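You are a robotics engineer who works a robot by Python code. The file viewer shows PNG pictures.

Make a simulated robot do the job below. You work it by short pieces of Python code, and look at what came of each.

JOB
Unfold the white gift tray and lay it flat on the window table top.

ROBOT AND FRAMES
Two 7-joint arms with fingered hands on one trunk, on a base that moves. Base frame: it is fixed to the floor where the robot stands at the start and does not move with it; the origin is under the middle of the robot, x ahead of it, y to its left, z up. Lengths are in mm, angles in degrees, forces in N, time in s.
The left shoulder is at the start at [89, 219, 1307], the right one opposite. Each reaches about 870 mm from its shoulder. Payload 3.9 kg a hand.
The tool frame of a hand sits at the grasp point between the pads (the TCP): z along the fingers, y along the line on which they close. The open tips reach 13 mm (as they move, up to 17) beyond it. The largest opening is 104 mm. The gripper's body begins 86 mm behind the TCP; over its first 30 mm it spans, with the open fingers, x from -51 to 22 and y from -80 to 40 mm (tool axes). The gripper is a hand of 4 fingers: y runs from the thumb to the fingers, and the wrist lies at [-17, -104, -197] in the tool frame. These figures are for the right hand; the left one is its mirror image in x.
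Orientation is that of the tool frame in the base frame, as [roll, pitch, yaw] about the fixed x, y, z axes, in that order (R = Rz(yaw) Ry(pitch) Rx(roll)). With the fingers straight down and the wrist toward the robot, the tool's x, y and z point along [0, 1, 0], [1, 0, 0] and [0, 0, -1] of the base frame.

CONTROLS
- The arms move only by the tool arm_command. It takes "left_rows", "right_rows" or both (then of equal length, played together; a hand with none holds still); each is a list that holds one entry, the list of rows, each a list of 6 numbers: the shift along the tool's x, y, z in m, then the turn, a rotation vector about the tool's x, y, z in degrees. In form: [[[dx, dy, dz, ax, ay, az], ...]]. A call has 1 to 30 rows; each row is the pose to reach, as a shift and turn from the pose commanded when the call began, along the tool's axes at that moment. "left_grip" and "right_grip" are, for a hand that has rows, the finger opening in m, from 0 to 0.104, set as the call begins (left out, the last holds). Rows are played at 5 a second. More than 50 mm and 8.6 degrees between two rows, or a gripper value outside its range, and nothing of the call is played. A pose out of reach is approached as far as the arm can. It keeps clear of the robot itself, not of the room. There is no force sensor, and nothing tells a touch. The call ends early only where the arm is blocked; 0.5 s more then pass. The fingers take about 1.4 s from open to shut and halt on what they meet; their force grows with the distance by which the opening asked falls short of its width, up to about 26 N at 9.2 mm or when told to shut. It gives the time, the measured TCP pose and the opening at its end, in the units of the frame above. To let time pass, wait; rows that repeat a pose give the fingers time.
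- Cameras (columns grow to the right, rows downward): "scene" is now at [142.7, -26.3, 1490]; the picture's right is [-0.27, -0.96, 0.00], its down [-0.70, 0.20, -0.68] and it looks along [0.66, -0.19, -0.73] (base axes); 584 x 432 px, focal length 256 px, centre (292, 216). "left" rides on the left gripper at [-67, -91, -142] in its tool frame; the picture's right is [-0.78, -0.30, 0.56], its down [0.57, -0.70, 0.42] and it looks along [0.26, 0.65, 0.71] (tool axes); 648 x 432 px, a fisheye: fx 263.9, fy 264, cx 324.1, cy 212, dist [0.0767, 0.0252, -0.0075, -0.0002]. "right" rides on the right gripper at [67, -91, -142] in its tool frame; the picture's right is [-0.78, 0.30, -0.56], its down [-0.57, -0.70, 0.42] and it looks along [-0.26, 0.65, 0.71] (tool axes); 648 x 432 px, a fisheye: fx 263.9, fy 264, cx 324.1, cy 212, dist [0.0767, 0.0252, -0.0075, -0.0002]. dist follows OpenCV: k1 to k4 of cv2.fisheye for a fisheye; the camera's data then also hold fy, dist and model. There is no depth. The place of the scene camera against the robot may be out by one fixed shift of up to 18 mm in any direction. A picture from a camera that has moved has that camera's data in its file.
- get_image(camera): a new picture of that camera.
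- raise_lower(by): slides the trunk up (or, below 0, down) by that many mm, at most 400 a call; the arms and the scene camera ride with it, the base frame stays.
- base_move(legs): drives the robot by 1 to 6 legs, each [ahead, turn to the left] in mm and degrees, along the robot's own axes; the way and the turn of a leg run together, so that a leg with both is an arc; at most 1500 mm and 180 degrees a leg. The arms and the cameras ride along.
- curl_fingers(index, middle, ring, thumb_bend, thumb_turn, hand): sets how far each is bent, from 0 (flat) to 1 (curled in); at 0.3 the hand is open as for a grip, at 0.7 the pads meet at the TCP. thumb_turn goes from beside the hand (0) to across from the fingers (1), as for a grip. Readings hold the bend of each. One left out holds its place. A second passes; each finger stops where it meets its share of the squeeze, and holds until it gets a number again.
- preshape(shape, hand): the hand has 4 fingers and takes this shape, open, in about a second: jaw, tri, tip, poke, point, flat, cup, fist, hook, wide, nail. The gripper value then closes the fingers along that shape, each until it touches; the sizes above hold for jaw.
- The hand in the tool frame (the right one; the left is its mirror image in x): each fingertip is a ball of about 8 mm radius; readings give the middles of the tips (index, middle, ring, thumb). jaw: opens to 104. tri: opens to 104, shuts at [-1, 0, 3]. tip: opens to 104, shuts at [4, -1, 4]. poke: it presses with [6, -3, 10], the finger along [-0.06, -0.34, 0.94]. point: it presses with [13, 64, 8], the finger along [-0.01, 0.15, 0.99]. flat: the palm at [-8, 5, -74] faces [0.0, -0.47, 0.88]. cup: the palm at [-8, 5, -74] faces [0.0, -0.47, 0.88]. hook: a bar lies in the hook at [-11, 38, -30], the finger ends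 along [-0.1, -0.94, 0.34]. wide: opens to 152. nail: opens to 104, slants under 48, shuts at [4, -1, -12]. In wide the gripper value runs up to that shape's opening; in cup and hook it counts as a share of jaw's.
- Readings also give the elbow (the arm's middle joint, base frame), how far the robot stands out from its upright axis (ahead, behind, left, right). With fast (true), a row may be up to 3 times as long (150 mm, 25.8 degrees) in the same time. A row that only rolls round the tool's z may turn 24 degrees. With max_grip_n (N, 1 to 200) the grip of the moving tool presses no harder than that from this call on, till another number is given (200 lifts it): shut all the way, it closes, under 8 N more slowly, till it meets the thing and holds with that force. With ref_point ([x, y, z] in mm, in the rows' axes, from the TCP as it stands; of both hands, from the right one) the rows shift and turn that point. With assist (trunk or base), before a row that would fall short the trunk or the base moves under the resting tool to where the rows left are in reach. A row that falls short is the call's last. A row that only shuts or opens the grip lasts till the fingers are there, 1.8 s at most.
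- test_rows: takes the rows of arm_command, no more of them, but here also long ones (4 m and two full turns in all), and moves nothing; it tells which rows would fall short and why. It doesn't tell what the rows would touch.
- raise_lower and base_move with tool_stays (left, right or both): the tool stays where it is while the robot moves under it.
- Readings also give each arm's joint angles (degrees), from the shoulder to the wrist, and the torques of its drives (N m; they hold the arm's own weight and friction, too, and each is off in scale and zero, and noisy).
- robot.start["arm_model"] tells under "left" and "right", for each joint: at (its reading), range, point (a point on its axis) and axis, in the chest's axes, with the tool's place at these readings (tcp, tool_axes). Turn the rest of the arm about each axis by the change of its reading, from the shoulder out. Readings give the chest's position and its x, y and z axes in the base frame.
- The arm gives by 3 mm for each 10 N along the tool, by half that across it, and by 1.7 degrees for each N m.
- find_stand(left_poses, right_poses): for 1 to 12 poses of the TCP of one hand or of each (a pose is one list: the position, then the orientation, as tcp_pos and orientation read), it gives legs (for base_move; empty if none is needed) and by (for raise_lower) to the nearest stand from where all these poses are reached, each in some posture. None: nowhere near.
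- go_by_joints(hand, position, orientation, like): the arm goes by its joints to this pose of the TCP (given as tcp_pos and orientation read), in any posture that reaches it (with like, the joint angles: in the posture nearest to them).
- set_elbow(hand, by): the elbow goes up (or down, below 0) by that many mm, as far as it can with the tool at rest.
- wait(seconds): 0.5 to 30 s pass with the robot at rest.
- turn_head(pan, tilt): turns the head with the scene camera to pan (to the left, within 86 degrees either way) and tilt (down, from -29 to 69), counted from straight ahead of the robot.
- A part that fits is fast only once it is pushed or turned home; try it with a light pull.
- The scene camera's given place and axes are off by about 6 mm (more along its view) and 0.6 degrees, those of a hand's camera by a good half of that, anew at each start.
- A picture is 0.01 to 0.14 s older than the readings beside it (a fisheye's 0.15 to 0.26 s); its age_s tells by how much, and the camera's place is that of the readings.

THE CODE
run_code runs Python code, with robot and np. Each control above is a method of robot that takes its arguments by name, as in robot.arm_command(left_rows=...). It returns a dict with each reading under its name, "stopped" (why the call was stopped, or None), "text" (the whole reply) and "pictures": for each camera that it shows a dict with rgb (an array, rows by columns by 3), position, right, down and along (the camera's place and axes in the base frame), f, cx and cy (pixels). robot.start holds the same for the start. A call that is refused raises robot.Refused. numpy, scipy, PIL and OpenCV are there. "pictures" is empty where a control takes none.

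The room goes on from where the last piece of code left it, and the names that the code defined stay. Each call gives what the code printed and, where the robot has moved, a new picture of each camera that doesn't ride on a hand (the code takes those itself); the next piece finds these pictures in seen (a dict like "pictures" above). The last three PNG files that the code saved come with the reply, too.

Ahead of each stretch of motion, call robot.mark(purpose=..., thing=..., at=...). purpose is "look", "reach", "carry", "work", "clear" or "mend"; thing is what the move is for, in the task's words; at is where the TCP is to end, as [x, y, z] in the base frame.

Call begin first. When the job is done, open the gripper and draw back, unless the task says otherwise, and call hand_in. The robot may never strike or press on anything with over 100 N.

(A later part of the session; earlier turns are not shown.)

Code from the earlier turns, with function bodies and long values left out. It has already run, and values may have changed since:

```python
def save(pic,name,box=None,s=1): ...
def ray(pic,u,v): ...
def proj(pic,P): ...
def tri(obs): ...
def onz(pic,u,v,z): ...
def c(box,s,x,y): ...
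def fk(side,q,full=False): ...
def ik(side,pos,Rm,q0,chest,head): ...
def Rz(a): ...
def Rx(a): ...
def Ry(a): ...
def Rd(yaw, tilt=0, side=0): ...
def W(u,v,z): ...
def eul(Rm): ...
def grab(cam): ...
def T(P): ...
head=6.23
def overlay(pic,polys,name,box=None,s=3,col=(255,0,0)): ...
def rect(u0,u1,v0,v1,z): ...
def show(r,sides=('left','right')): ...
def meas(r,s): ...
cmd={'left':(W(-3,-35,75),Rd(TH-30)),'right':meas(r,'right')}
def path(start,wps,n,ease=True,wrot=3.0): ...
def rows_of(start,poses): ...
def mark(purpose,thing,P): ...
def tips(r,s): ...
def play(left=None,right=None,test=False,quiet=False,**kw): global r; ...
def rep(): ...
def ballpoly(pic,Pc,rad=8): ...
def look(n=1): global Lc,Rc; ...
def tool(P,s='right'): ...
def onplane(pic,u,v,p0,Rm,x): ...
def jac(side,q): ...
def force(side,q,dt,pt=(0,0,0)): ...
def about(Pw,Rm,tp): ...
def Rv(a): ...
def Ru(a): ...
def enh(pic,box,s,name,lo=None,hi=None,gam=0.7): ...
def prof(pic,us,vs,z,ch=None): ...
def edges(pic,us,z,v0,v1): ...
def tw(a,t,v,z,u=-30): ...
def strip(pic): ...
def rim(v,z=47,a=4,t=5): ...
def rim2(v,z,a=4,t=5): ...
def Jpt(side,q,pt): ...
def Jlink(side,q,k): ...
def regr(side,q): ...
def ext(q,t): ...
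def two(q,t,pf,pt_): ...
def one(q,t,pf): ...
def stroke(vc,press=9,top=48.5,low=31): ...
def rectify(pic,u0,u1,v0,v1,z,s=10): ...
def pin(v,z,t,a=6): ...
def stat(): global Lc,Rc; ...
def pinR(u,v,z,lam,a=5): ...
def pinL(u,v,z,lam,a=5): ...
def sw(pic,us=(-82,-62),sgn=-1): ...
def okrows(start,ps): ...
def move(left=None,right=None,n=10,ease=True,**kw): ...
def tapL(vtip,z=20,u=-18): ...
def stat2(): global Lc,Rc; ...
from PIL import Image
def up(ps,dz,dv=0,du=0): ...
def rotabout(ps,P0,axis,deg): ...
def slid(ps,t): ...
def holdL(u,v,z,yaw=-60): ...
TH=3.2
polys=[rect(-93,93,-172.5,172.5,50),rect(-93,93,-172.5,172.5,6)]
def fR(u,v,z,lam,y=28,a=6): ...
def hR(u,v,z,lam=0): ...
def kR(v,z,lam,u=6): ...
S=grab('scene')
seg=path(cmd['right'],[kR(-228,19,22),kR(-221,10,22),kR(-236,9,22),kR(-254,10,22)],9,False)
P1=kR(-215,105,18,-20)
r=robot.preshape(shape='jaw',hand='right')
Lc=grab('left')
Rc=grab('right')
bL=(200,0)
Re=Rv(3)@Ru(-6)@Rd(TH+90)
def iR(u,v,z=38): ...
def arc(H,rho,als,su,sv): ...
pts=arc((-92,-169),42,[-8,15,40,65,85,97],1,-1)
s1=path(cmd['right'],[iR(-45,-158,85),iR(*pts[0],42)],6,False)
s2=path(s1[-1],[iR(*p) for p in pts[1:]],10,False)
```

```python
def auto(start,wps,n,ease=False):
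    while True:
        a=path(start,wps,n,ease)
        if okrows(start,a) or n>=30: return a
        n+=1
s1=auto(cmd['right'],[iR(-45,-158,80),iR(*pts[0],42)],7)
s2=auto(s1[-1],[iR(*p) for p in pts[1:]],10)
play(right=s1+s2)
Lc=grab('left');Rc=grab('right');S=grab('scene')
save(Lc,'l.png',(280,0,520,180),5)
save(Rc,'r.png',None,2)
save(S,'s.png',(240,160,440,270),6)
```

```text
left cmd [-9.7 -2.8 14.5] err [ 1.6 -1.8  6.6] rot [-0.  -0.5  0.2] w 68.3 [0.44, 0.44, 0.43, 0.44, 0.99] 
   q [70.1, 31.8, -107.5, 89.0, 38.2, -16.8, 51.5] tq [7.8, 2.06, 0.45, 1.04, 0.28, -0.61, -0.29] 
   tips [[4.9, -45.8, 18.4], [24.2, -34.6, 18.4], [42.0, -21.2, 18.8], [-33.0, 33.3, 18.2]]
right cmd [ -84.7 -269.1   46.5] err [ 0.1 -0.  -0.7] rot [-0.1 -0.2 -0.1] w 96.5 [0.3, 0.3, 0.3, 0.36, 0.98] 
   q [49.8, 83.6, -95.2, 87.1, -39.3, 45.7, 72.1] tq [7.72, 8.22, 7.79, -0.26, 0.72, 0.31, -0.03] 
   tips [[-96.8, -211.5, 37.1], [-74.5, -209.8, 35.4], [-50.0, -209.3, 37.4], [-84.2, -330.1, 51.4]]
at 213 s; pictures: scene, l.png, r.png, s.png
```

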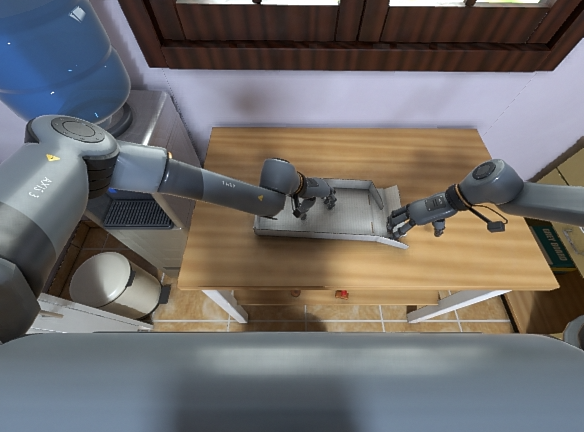

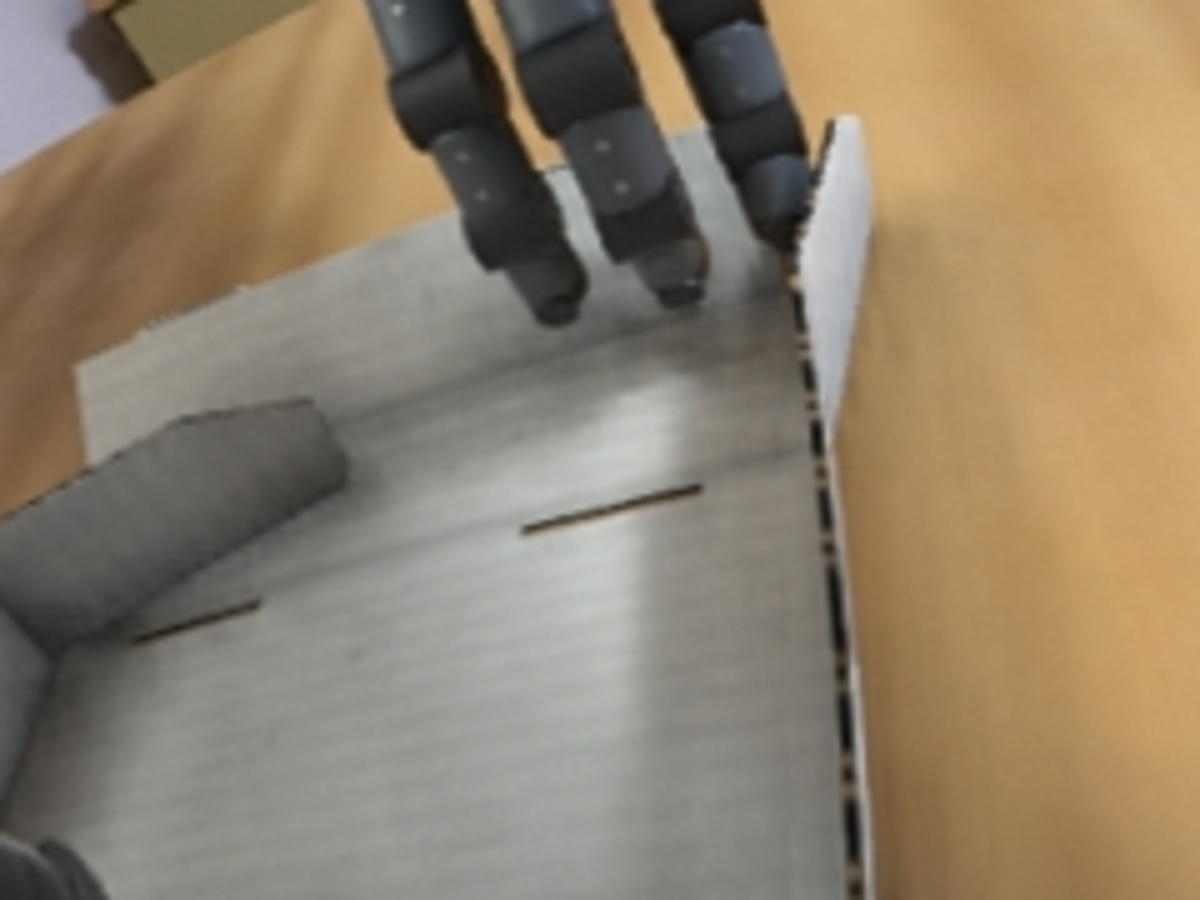

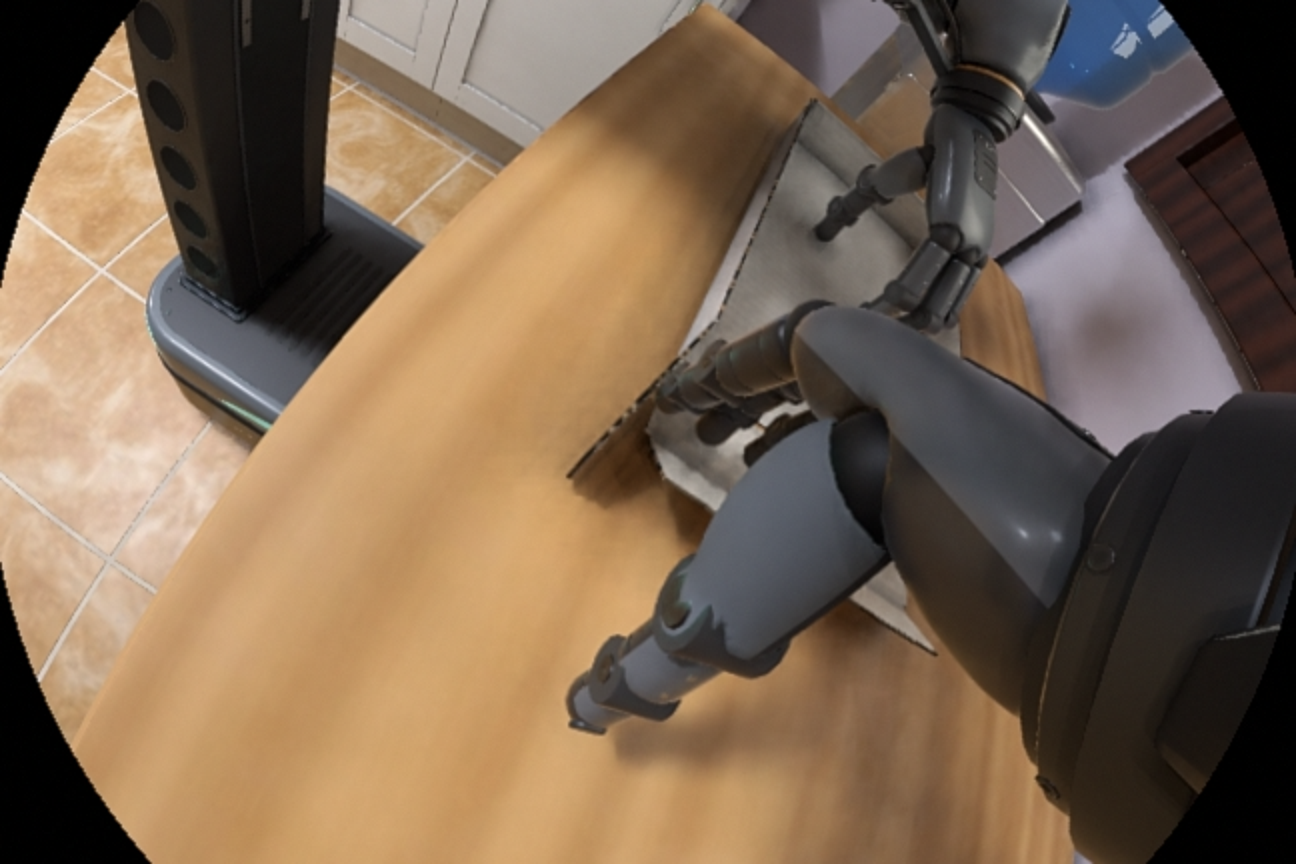

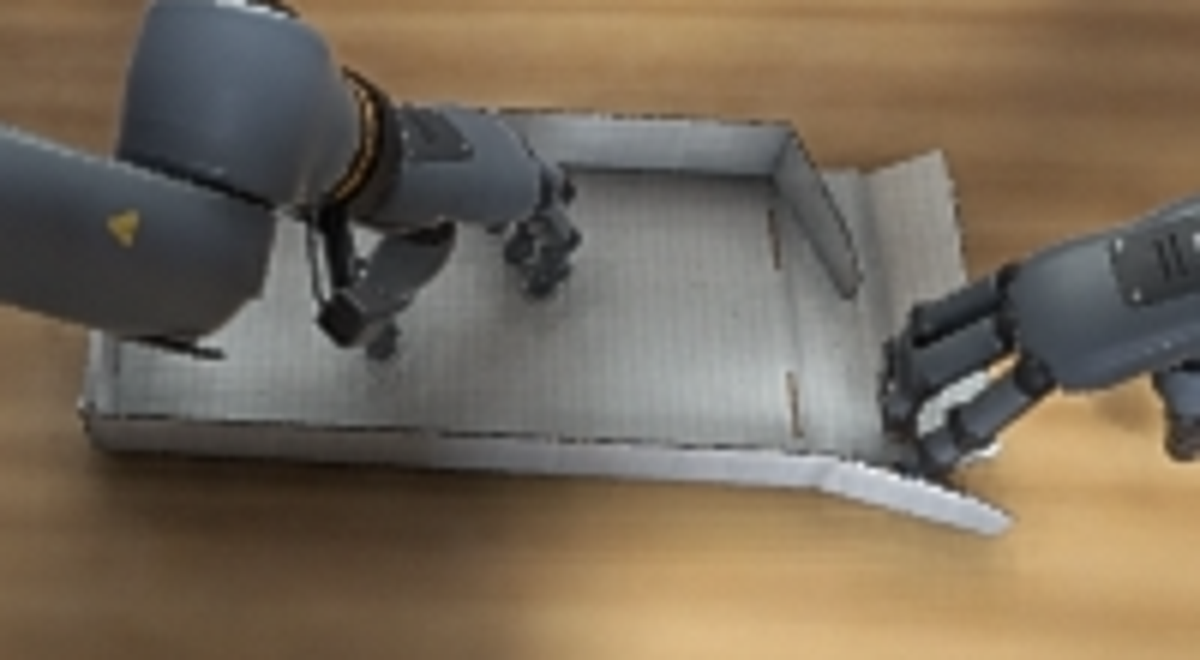

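```python
bL=(280,0)
for nm,l,rr in [('ear root top',(793,280),(718,318)),('ear tip top',(834,118),(568,476))]:
    p,e=tri([(Lc,*c(bL,5,*l)),(Rc,*c((0,0),2,*rr))]);print(nm,T(p),e)
print('rim',T(onz(Rc,*c((0,0),2,718,318),862)),T(onz(Rc,*c((0,0),2,812,100),862)),T(onz(Lc,*c(bL,5,793,280),862)),T(onz(Lc,*c(bL,5,853,890),862)))
overlay(Rc,polys,'r.png',(320,30,480,190),6)
overlay(Lc,polys,'l.png',None,2)
save(S,'s.png',(245,180,305,250),12)
```

```text
ear root top [ -93.6 -165.4   48.6] [0.6 0.6]
ear tip top [-110.3 -260.5   29.8] [4.2 4.2]
rim [ -93.5 -166.9   50. ] [-93.3 162.2  50. ] [ -94.4 -162.5   50. ] [-94.5 -42.6  50. ]
at 213 s; pictures: r.png, l.png, s.png
```

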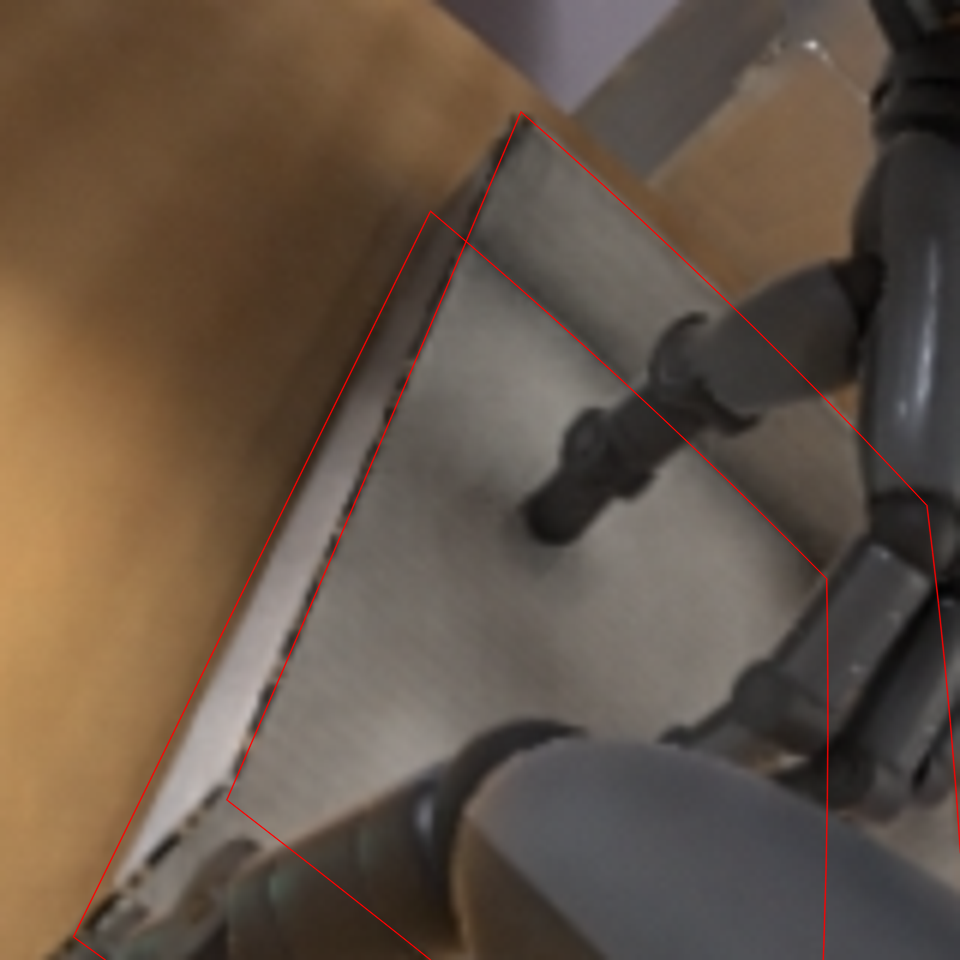

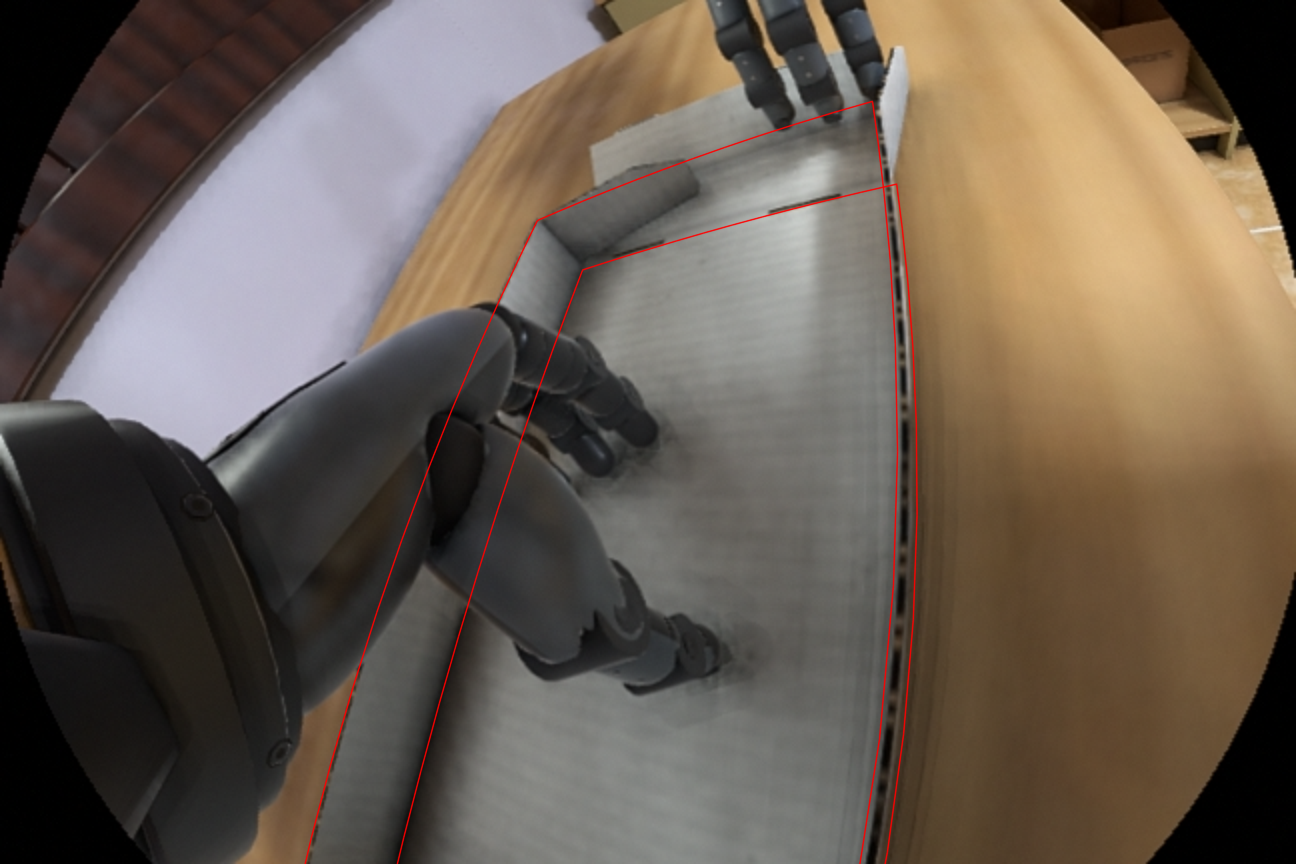

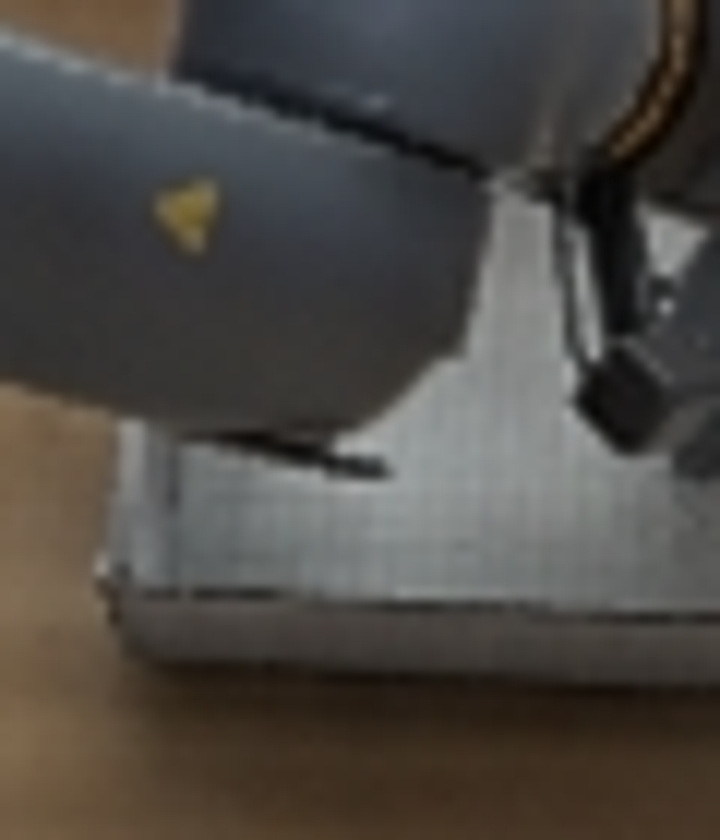

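```python
def gR(u,v,z=38): return about(W(u,v,z),Re,(-35,60,0))
pf=arc((92,-168),43,[-10,15,40,65,85,99],-1,-1);print(np.round(pf))
s0=[iR(-100,-211)]
s1=auto(s0[-1],[iR(-80,-200),iR(-56,-166),iR(-30,-158),gR(*pf[0])],8)
s2=auto(s1[-1],[gR(*p) for p in pf[1:]],10)
mark('work','far right ear of the white gift tray',s2[-1][0])
play(right=s0+s1+s2)
Lc=grab('left');Rc=grab('right');S=grab('scene')
save(Lc,'l.png',(220,0,480,180),4.5)
save(Rc,'r.png',None,2)
save(S,'s.png',(240,160,440,270),6)
```

```text
[[  50. -161.]
 [  50. -179.]
 [  59. -196.]
 [  74. -207.]
 [  88. -211.]
 [  99. -210.]]
left cmd [-9.7 -2.8 14.5] err [ 1.6 -1.7  6.6] rot [-0.  -0.5  0.2] w 68.3 [0.44, 0.44, 0.43, 0.44, 0.99] 
   q [70.1, 31.8, -107.5, 89.1, 38.2, -16.8, 51.6] tq [7.89, 2.01, 0.19, 0.61, 0.31, -0.61, -0.32] 
   tips [[4.9, -45.7, 18.4], [24.2, -34.5, 18.4], [42.0, -21.1, 18.8], [-33.0, 33.4, 18.2]]
right cmd [  64.1 -270.1   46.1] err [ 0.8 -1.6  1.3] rot [ 0.1 -0.2 -0. ] w 96.4 [0.3, 0.3, 0.3, 0.36, 0.98] 
   q [56.9, 56.3, -93.9, 42.4, -34.1, 65.6, 68.1] tq [11.86, 7.94, 6.67, -2.43, 0.91, 0.25, 0.03] 
   tips [[52.6, -214.9, 38.6], [74.8, -212.4, 37.3], [99.2, -213.1, 38.3], [65.3, -332.8, 52.8]]
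at 218 s; pictures: scene, l.png, r.png, s.png
```

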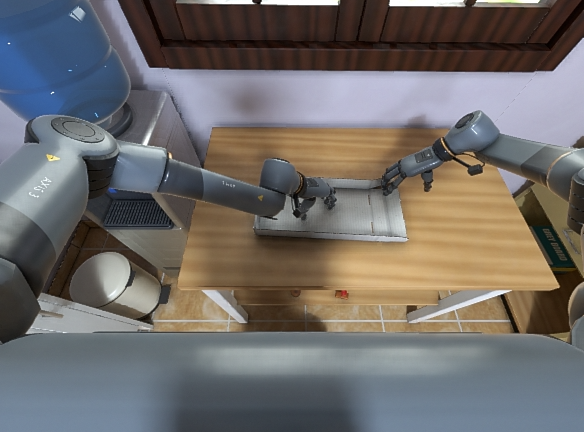

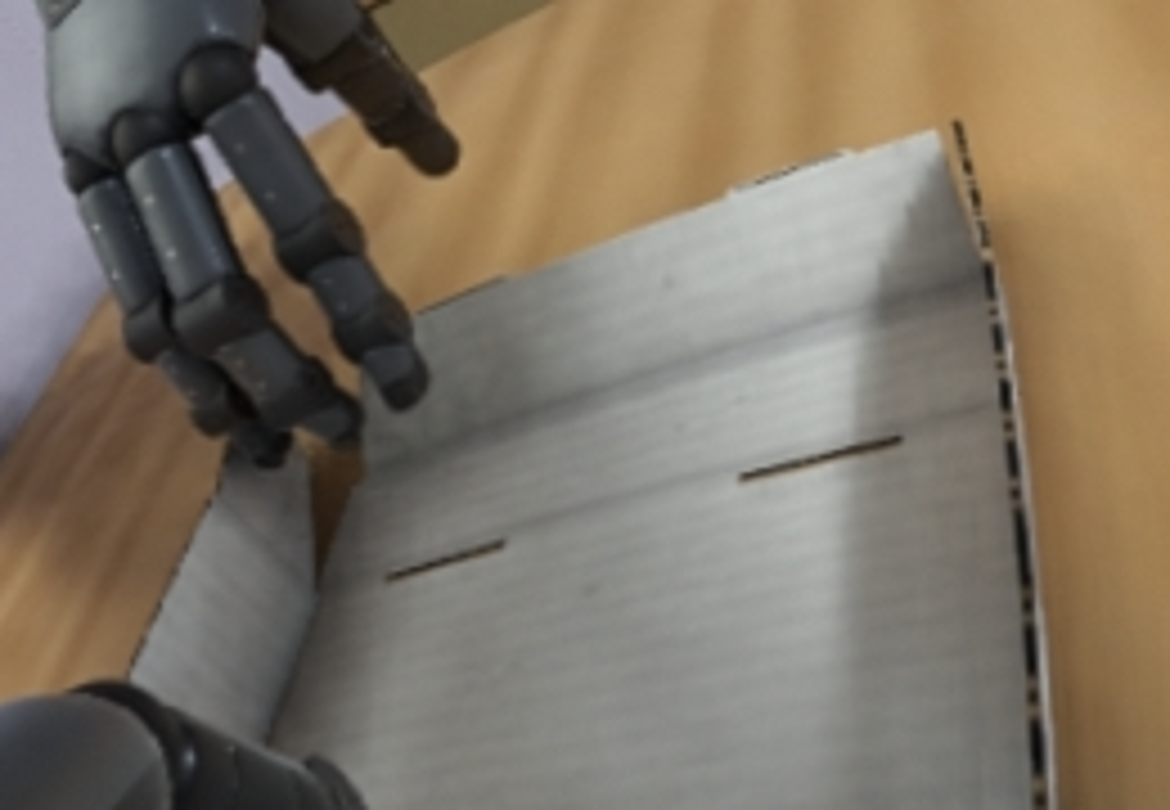

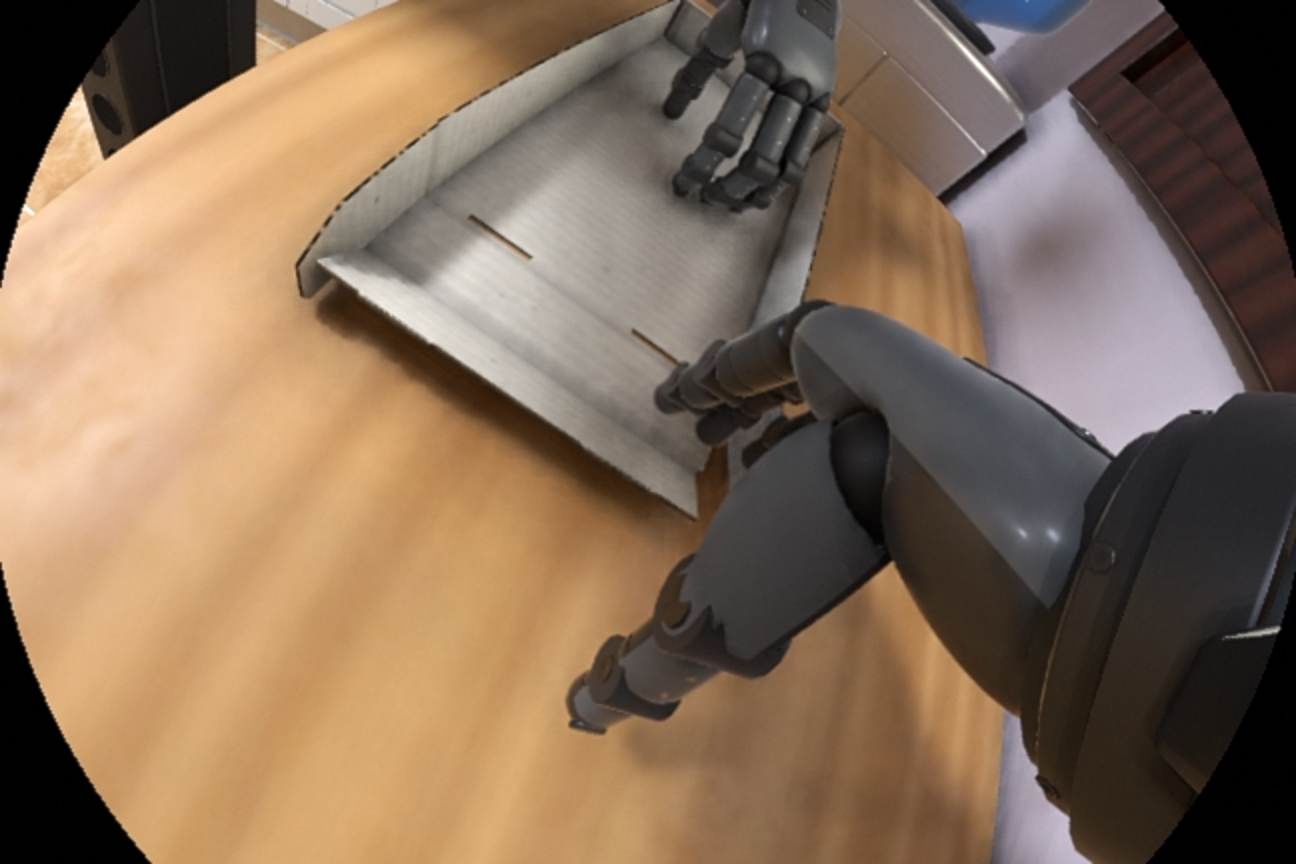

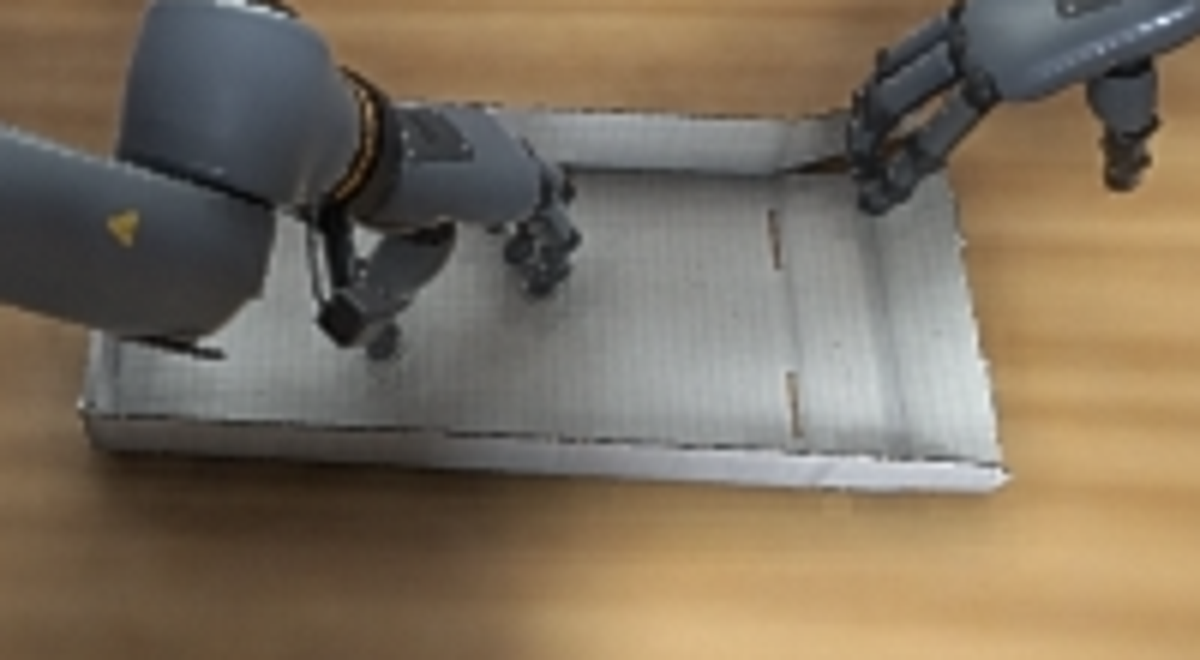

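```python
bL=(220,0)
p,e=tri([(Lc,*c(bL,4.5,936,130)),(Rc,*c((0,0),2,318,260))]);print('free near',T(p),e)
p,e=tri([(Lc,*c(bL,4.5,350,490)),(Rc,*c((0,0),2,700,472))]);print('outer top far',T(p),e)
p,e=tri([(Lc,*c(bL,4.5,957,121)),(Rc,*c((0,0),2,297,264))]);print('ear tip near',T(p),e)
p,e=tri([(Lc,*c(bL,4.5,900,438)),(Rc,*c((0,0),2,470,216))]);print('slot end',T(p),e)
save(Rc,'r.png',(140,80,400,275),4.5)
```

```text
free near [ -85.8 -249.9   35.4] [0.5 0.5]
outer top far [  91.4 -214.5   11.7] [0.7 0.7]
ear tip near [ -90.9 -255.2   33.7] [0.4 0.4]
slot end [ -66.9 -167.5   10.7] [0.5 0.5]
at 218 s; pictures: r.png
```

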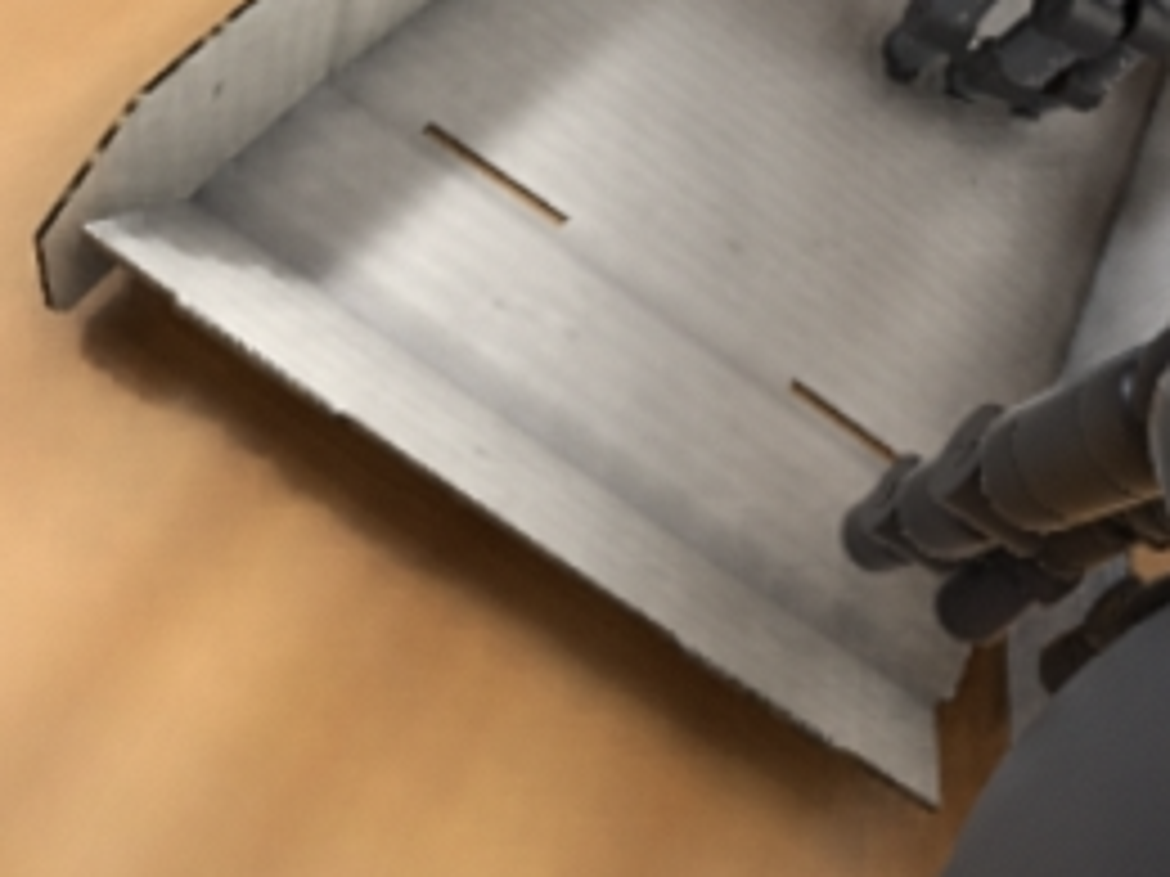

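```python
lam=28
Lp=pinL(43,169.3,44.5,lam);Rp=pinR(-54,169.3,44.5,lam)
Lw=[up(cmd['left'],25),up(pinL(25,110,85,18),0),up(Lp,38)]
Rw=[up(cmd['right'],45,4,-10),pinR(-20,-90,120,15),pinR(-56,90,100,26),up(Rp,38)]
move(left=Lw,right=Rw,n=14,test=True)
chest=np.array(r['chest position'])
for s,p in (('left',Lp),('right',Rp),('left',pinL(43,169.3,46,4)),('right',pinR(-54,169.3,46,4))):
    for q0 in (np.array(r[s+'_joint angles']),np.array([85,48,-124,79,-53,40,123.]) if s=='left' else np.array([79.5,22,-125,89,59,28,18.])):
        q,e=ik(s,p[0],p[1],q0,chest,head);Pj=fk(s,q,True)[2]
        print(s,q,round(e,2),'elbow',chest+Rz(head)@Pj[3],'wrist',chest+Rz(head)@Pj[5])
```

```text
every row is in reach
left fingertips at the last pose, as now bent (base frame): [[808.0, -113.0, 874.0], [830.0, -113.0, 873.0], [852.0, -113.0, 873.0], [818.0, -37.0, 916.0]]
right fingertips at the last pose, as now bent (base frame): [[709.0, -32.0, 923.0], [732.0, -29.0, 921.0], [756.0, -30.0, 921.0], [722.0, -138.0, 868.0]]
left [ 69.   31.1 -86.1  70.4  91.7 -64.2 -42.4] 0.01 elbow [ 581.8   94.4 1223. ] wrist [ 854.8  -76.8 1079.5]
left [  81.5   26.7 -118.8   48.7  -45.7   53.8  108.1] 0.0 elbow [ 601.1   64.  1263.9] wrist [ 854.8  -76.8 1079.5]
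right [ 44.   32.5 -80.5  70.7 -27.8  31.9  75.2] 0.0 elbow [ 577.2 -524.7 1121. ] wrist [ 759.6 -266.8  981.8]
right [  77.7   30.2 -124.7   86.4   61.9   30.5   18.3] 0.0 elbow [ 651.9 -470.1 1248.6] wrist [ 759.6 -266.8  981.8]
left [ 55.5  38.1 -66.4  71.5 101.4 -61.3 -60.9] 0.01 elbow [ 542.2  140.8 1184.5] wrist [ 848.    14.7 1062.2]
left [  69.4   38.  -104.3   52.5  -32.8   52.    86.9] 0.0 elbow [ 568.7  127.9 1229.6] wrist [ 848.    14.7 1062.2]
right [  70.1   29.8 -103.5   71.5  -40.1   26.5  109.8] 0.0 elbow [ 643.3 -473.5 1218.1] wrist [ 761.5 -198.8 1047.6]
right [  97.    18.5 -136.8   88.7   62.9   17.3   37.2] 0.0 elbow [ 656.2 -387.2 1326.1] wrist [ 761.4 -198.8 1047.6]
at 220 s; pictures: scene
```

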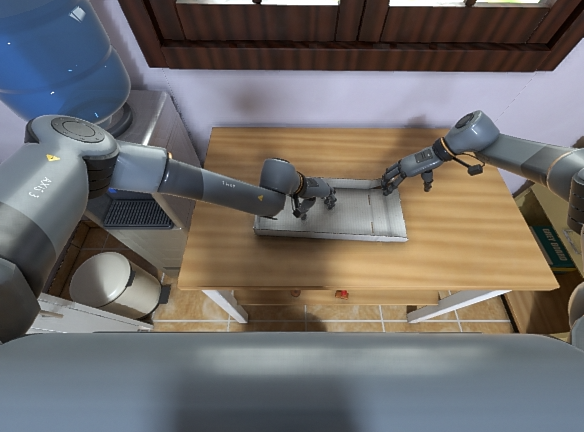

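```python
mark('reach','left end wall of the white gift tray',Lp[0])
move(left=Lw,right=Rw,n=14,right_grip=0.028)
Lc=grab('left');Rc=grab('right');S=grab('scene')
overlay(Lc,polys,'l.png',None,2)
overlay(Rc,polys,'r.png',None,2)
```

```text
left cmd [ 43.2 167.9  85.1] err [0.2 0.5 0.6] rot [-0.2  0.2  0.4] w 69.1 [0.43, 0.43, 0.43, 0.44, 0.99] 
   q [99.8, 22.5, -147.8, 62.0, -8.8, 45.1, 95.8] tq [18.78, 6.08, 2.91, -4.76, 0.7, 0.15, -0.23] 
   tips [[30.1, 133.4, 63.8], [51.9, 131.7, 61.8], [74.6, 132.5, 62.4], [44.9, 207.8, 103.6]]
right cmd [-53.8 167.9  85.1] err [-1.  -0.9 -1.1] rot [-0.2  0.1  0.2] w 26.6 [0.59, 0.59, 0.59, 0.6, 1.0] 
   q [50.1, 37.8, -85.5, 79.5, -22.4, 27.6, 76.8] tq [10.09, 2.4, 9.64, 4.78, 0.39, 0.36, -0.03] 
   tips [[-63.2, 188.3, 91.6], [-42.7, 188.7, 90.0], [-23.4, 186.7, 91.2], [-55.8, 148.1, 70.8]]
at 225 s; pictures: scene, l.png, r.png
```

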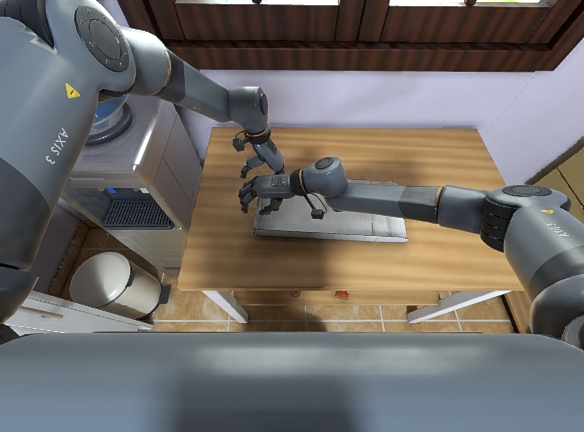

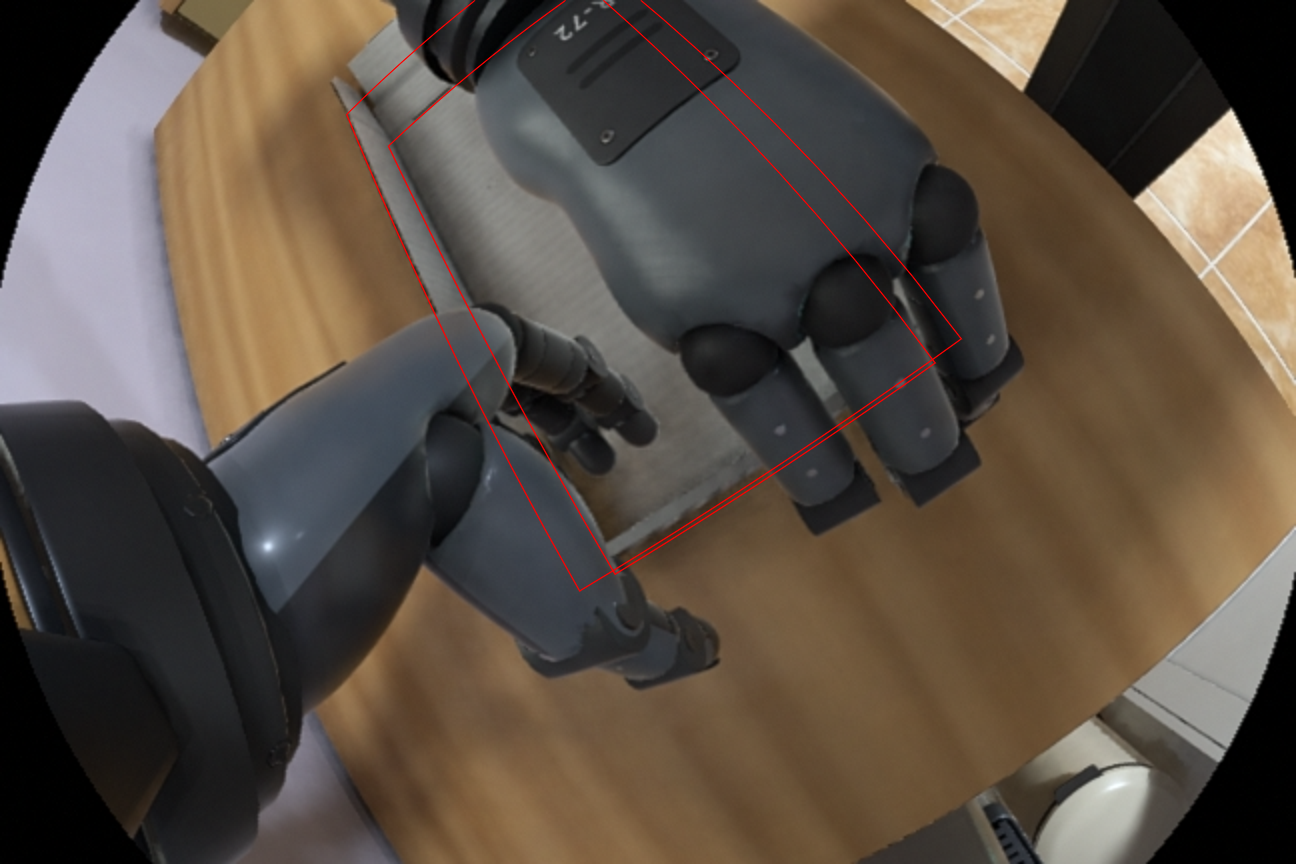

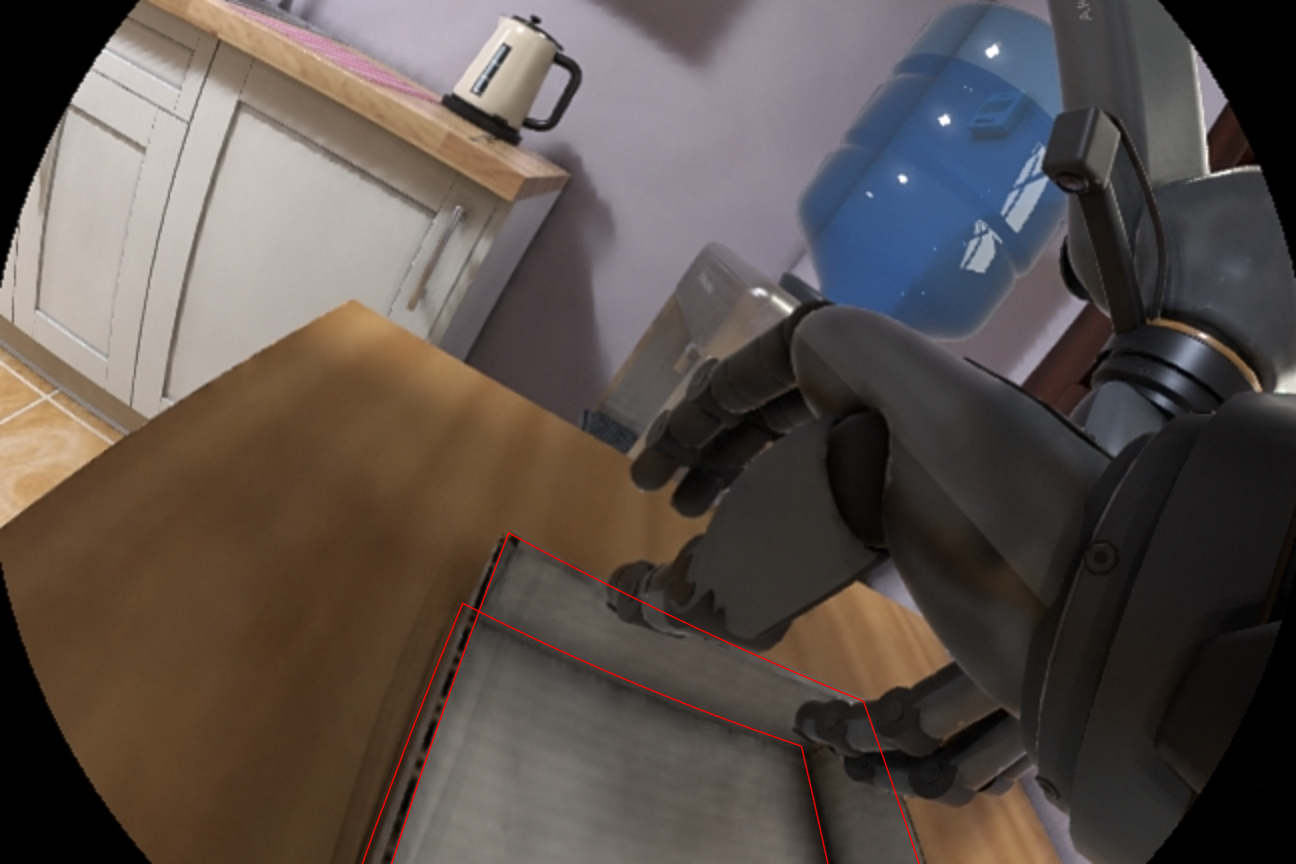

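```python
print(r['left_elbow'],r['right_elbow'])
im=rectify(Lc,-20,100,140,200,50,8);Image.fromarray(np.clip(im.astype(float)*1.8,0,255).astype(np.uint8)).save('l.png')
im=rectify(Rc,-110,100,130,200,50,5);Image.fromarray(np.clip(im.astype(float)*1.8,0,255).astype(np.uint8)).save('r.png')
for u0 in (20,40,60): print(u0,'L',edges(Lc,np.arange(u0,u0+15,1.),50,150,185))
print('R',edges(Rc,np.arange(-85,-65,1.),50,150,185))
```

```text
[611.5, 29.0, 1343.1] [597.9, -541.9, 1156.4]
20 L (np.float64(162.2999999999993), np.float64(169.4999999999989))
40 L (np.float64(161.59999999999934), np.float64(169.3999999999989))
60 L (np.float64(161.69999999999933), np.float64(167.599999999999))
R (np.float64(157.99999999999955), np.float64(174.4999999999986))
at 225 s; pictures: l.png, r.png
```

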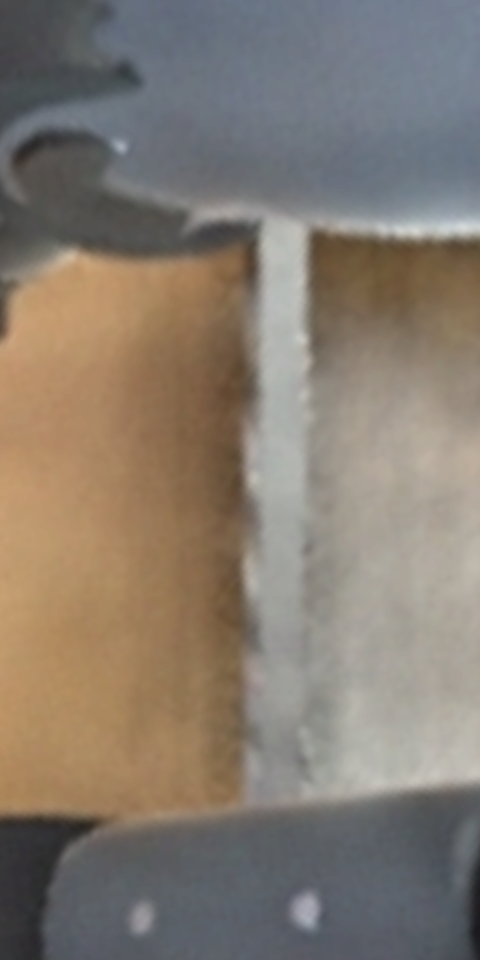

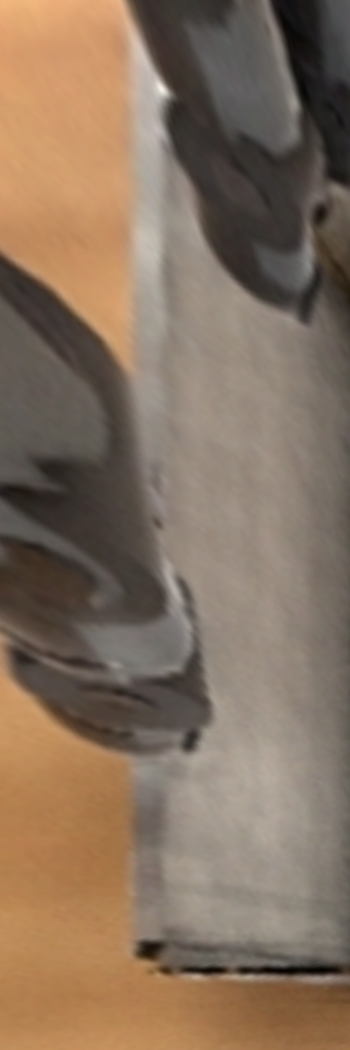

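```python
Lp=pinL(43,162.0,44.5,lam);Rp=pinR(-54,169.2,49.8,lam)
move(left=[up(Lp,20,2),Lp],right=[up(Rp,18),Rp],n=6,left_grip=0.028,quiet=True)
print(tips(r,'left'),tips(r,'right'))
mark('work','left end wall of the white gift tray',Lp[0])
play(left=[cmd['left']]*3,right=[cmd['right']]*3,left_grip=0.0,right_grip=0.0,max_grip_n=200)
Lc=grab('left');Rc=grab('right')
overlay(Rc,polys,'r.png',(200,180,480,400),4)
overlay(Lc,polys,'l.png',(200,130,480,350),4)
```

```text
[[ 33.8 144.3  34.3]
 [ 54.1 145.3  33.6]
 [ 73.7 142.9  32.7]
 [ 44.5 183.9  54.4]] [[-61.5 191.2  59.6]
 [-41.1 191.6  58. ]
 [-21.8 189.7  59.2]
 [-54.2 151.   38.8]]
left cmd [ 43.2 160.6  47.1] err [ 0.5  1.  -0.5] rot [-0.1  0.3  0.1] w 3.2 [0.71, 0.71, 0.71, 0.64, 1.0] 
   q [90.4, 21.8, -139.4, 53.1, -20.4, 47.0, 100.3] tq [19.2, 5.69, 3.14, -4.62, 0.58, 0.17, -0.08] 
   tips [[36.0, 159.5, 43.0], [54.0, 158.0, 39.9], [72.7, 159.5, 42.5], [44.5, 175.8, 52.6]]
right cmd [-53.8 167.8  52.4] err [ 0.5  2.2 -0.4] rot [ 0.1 -0.  -0.2] w 3.3 [0.71, 0.7, 0.7, 0.65, 1.0] 
   q [47.7, 34.4, -85.9, 74.1, -19.3, 28.8, 71.1] tq [10.52, 1.63, 9.12, 4.26, 0.47, 0.4, 0.02] 
   tips [[-60.3, 176.6, 51.5], [-42.4, 177.3, 51.6], [-23.3, 177.2, 52.0], [-52.0, 158.9, 44.7]]
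at 228 s; pictures: scene, r.png, l.png
```

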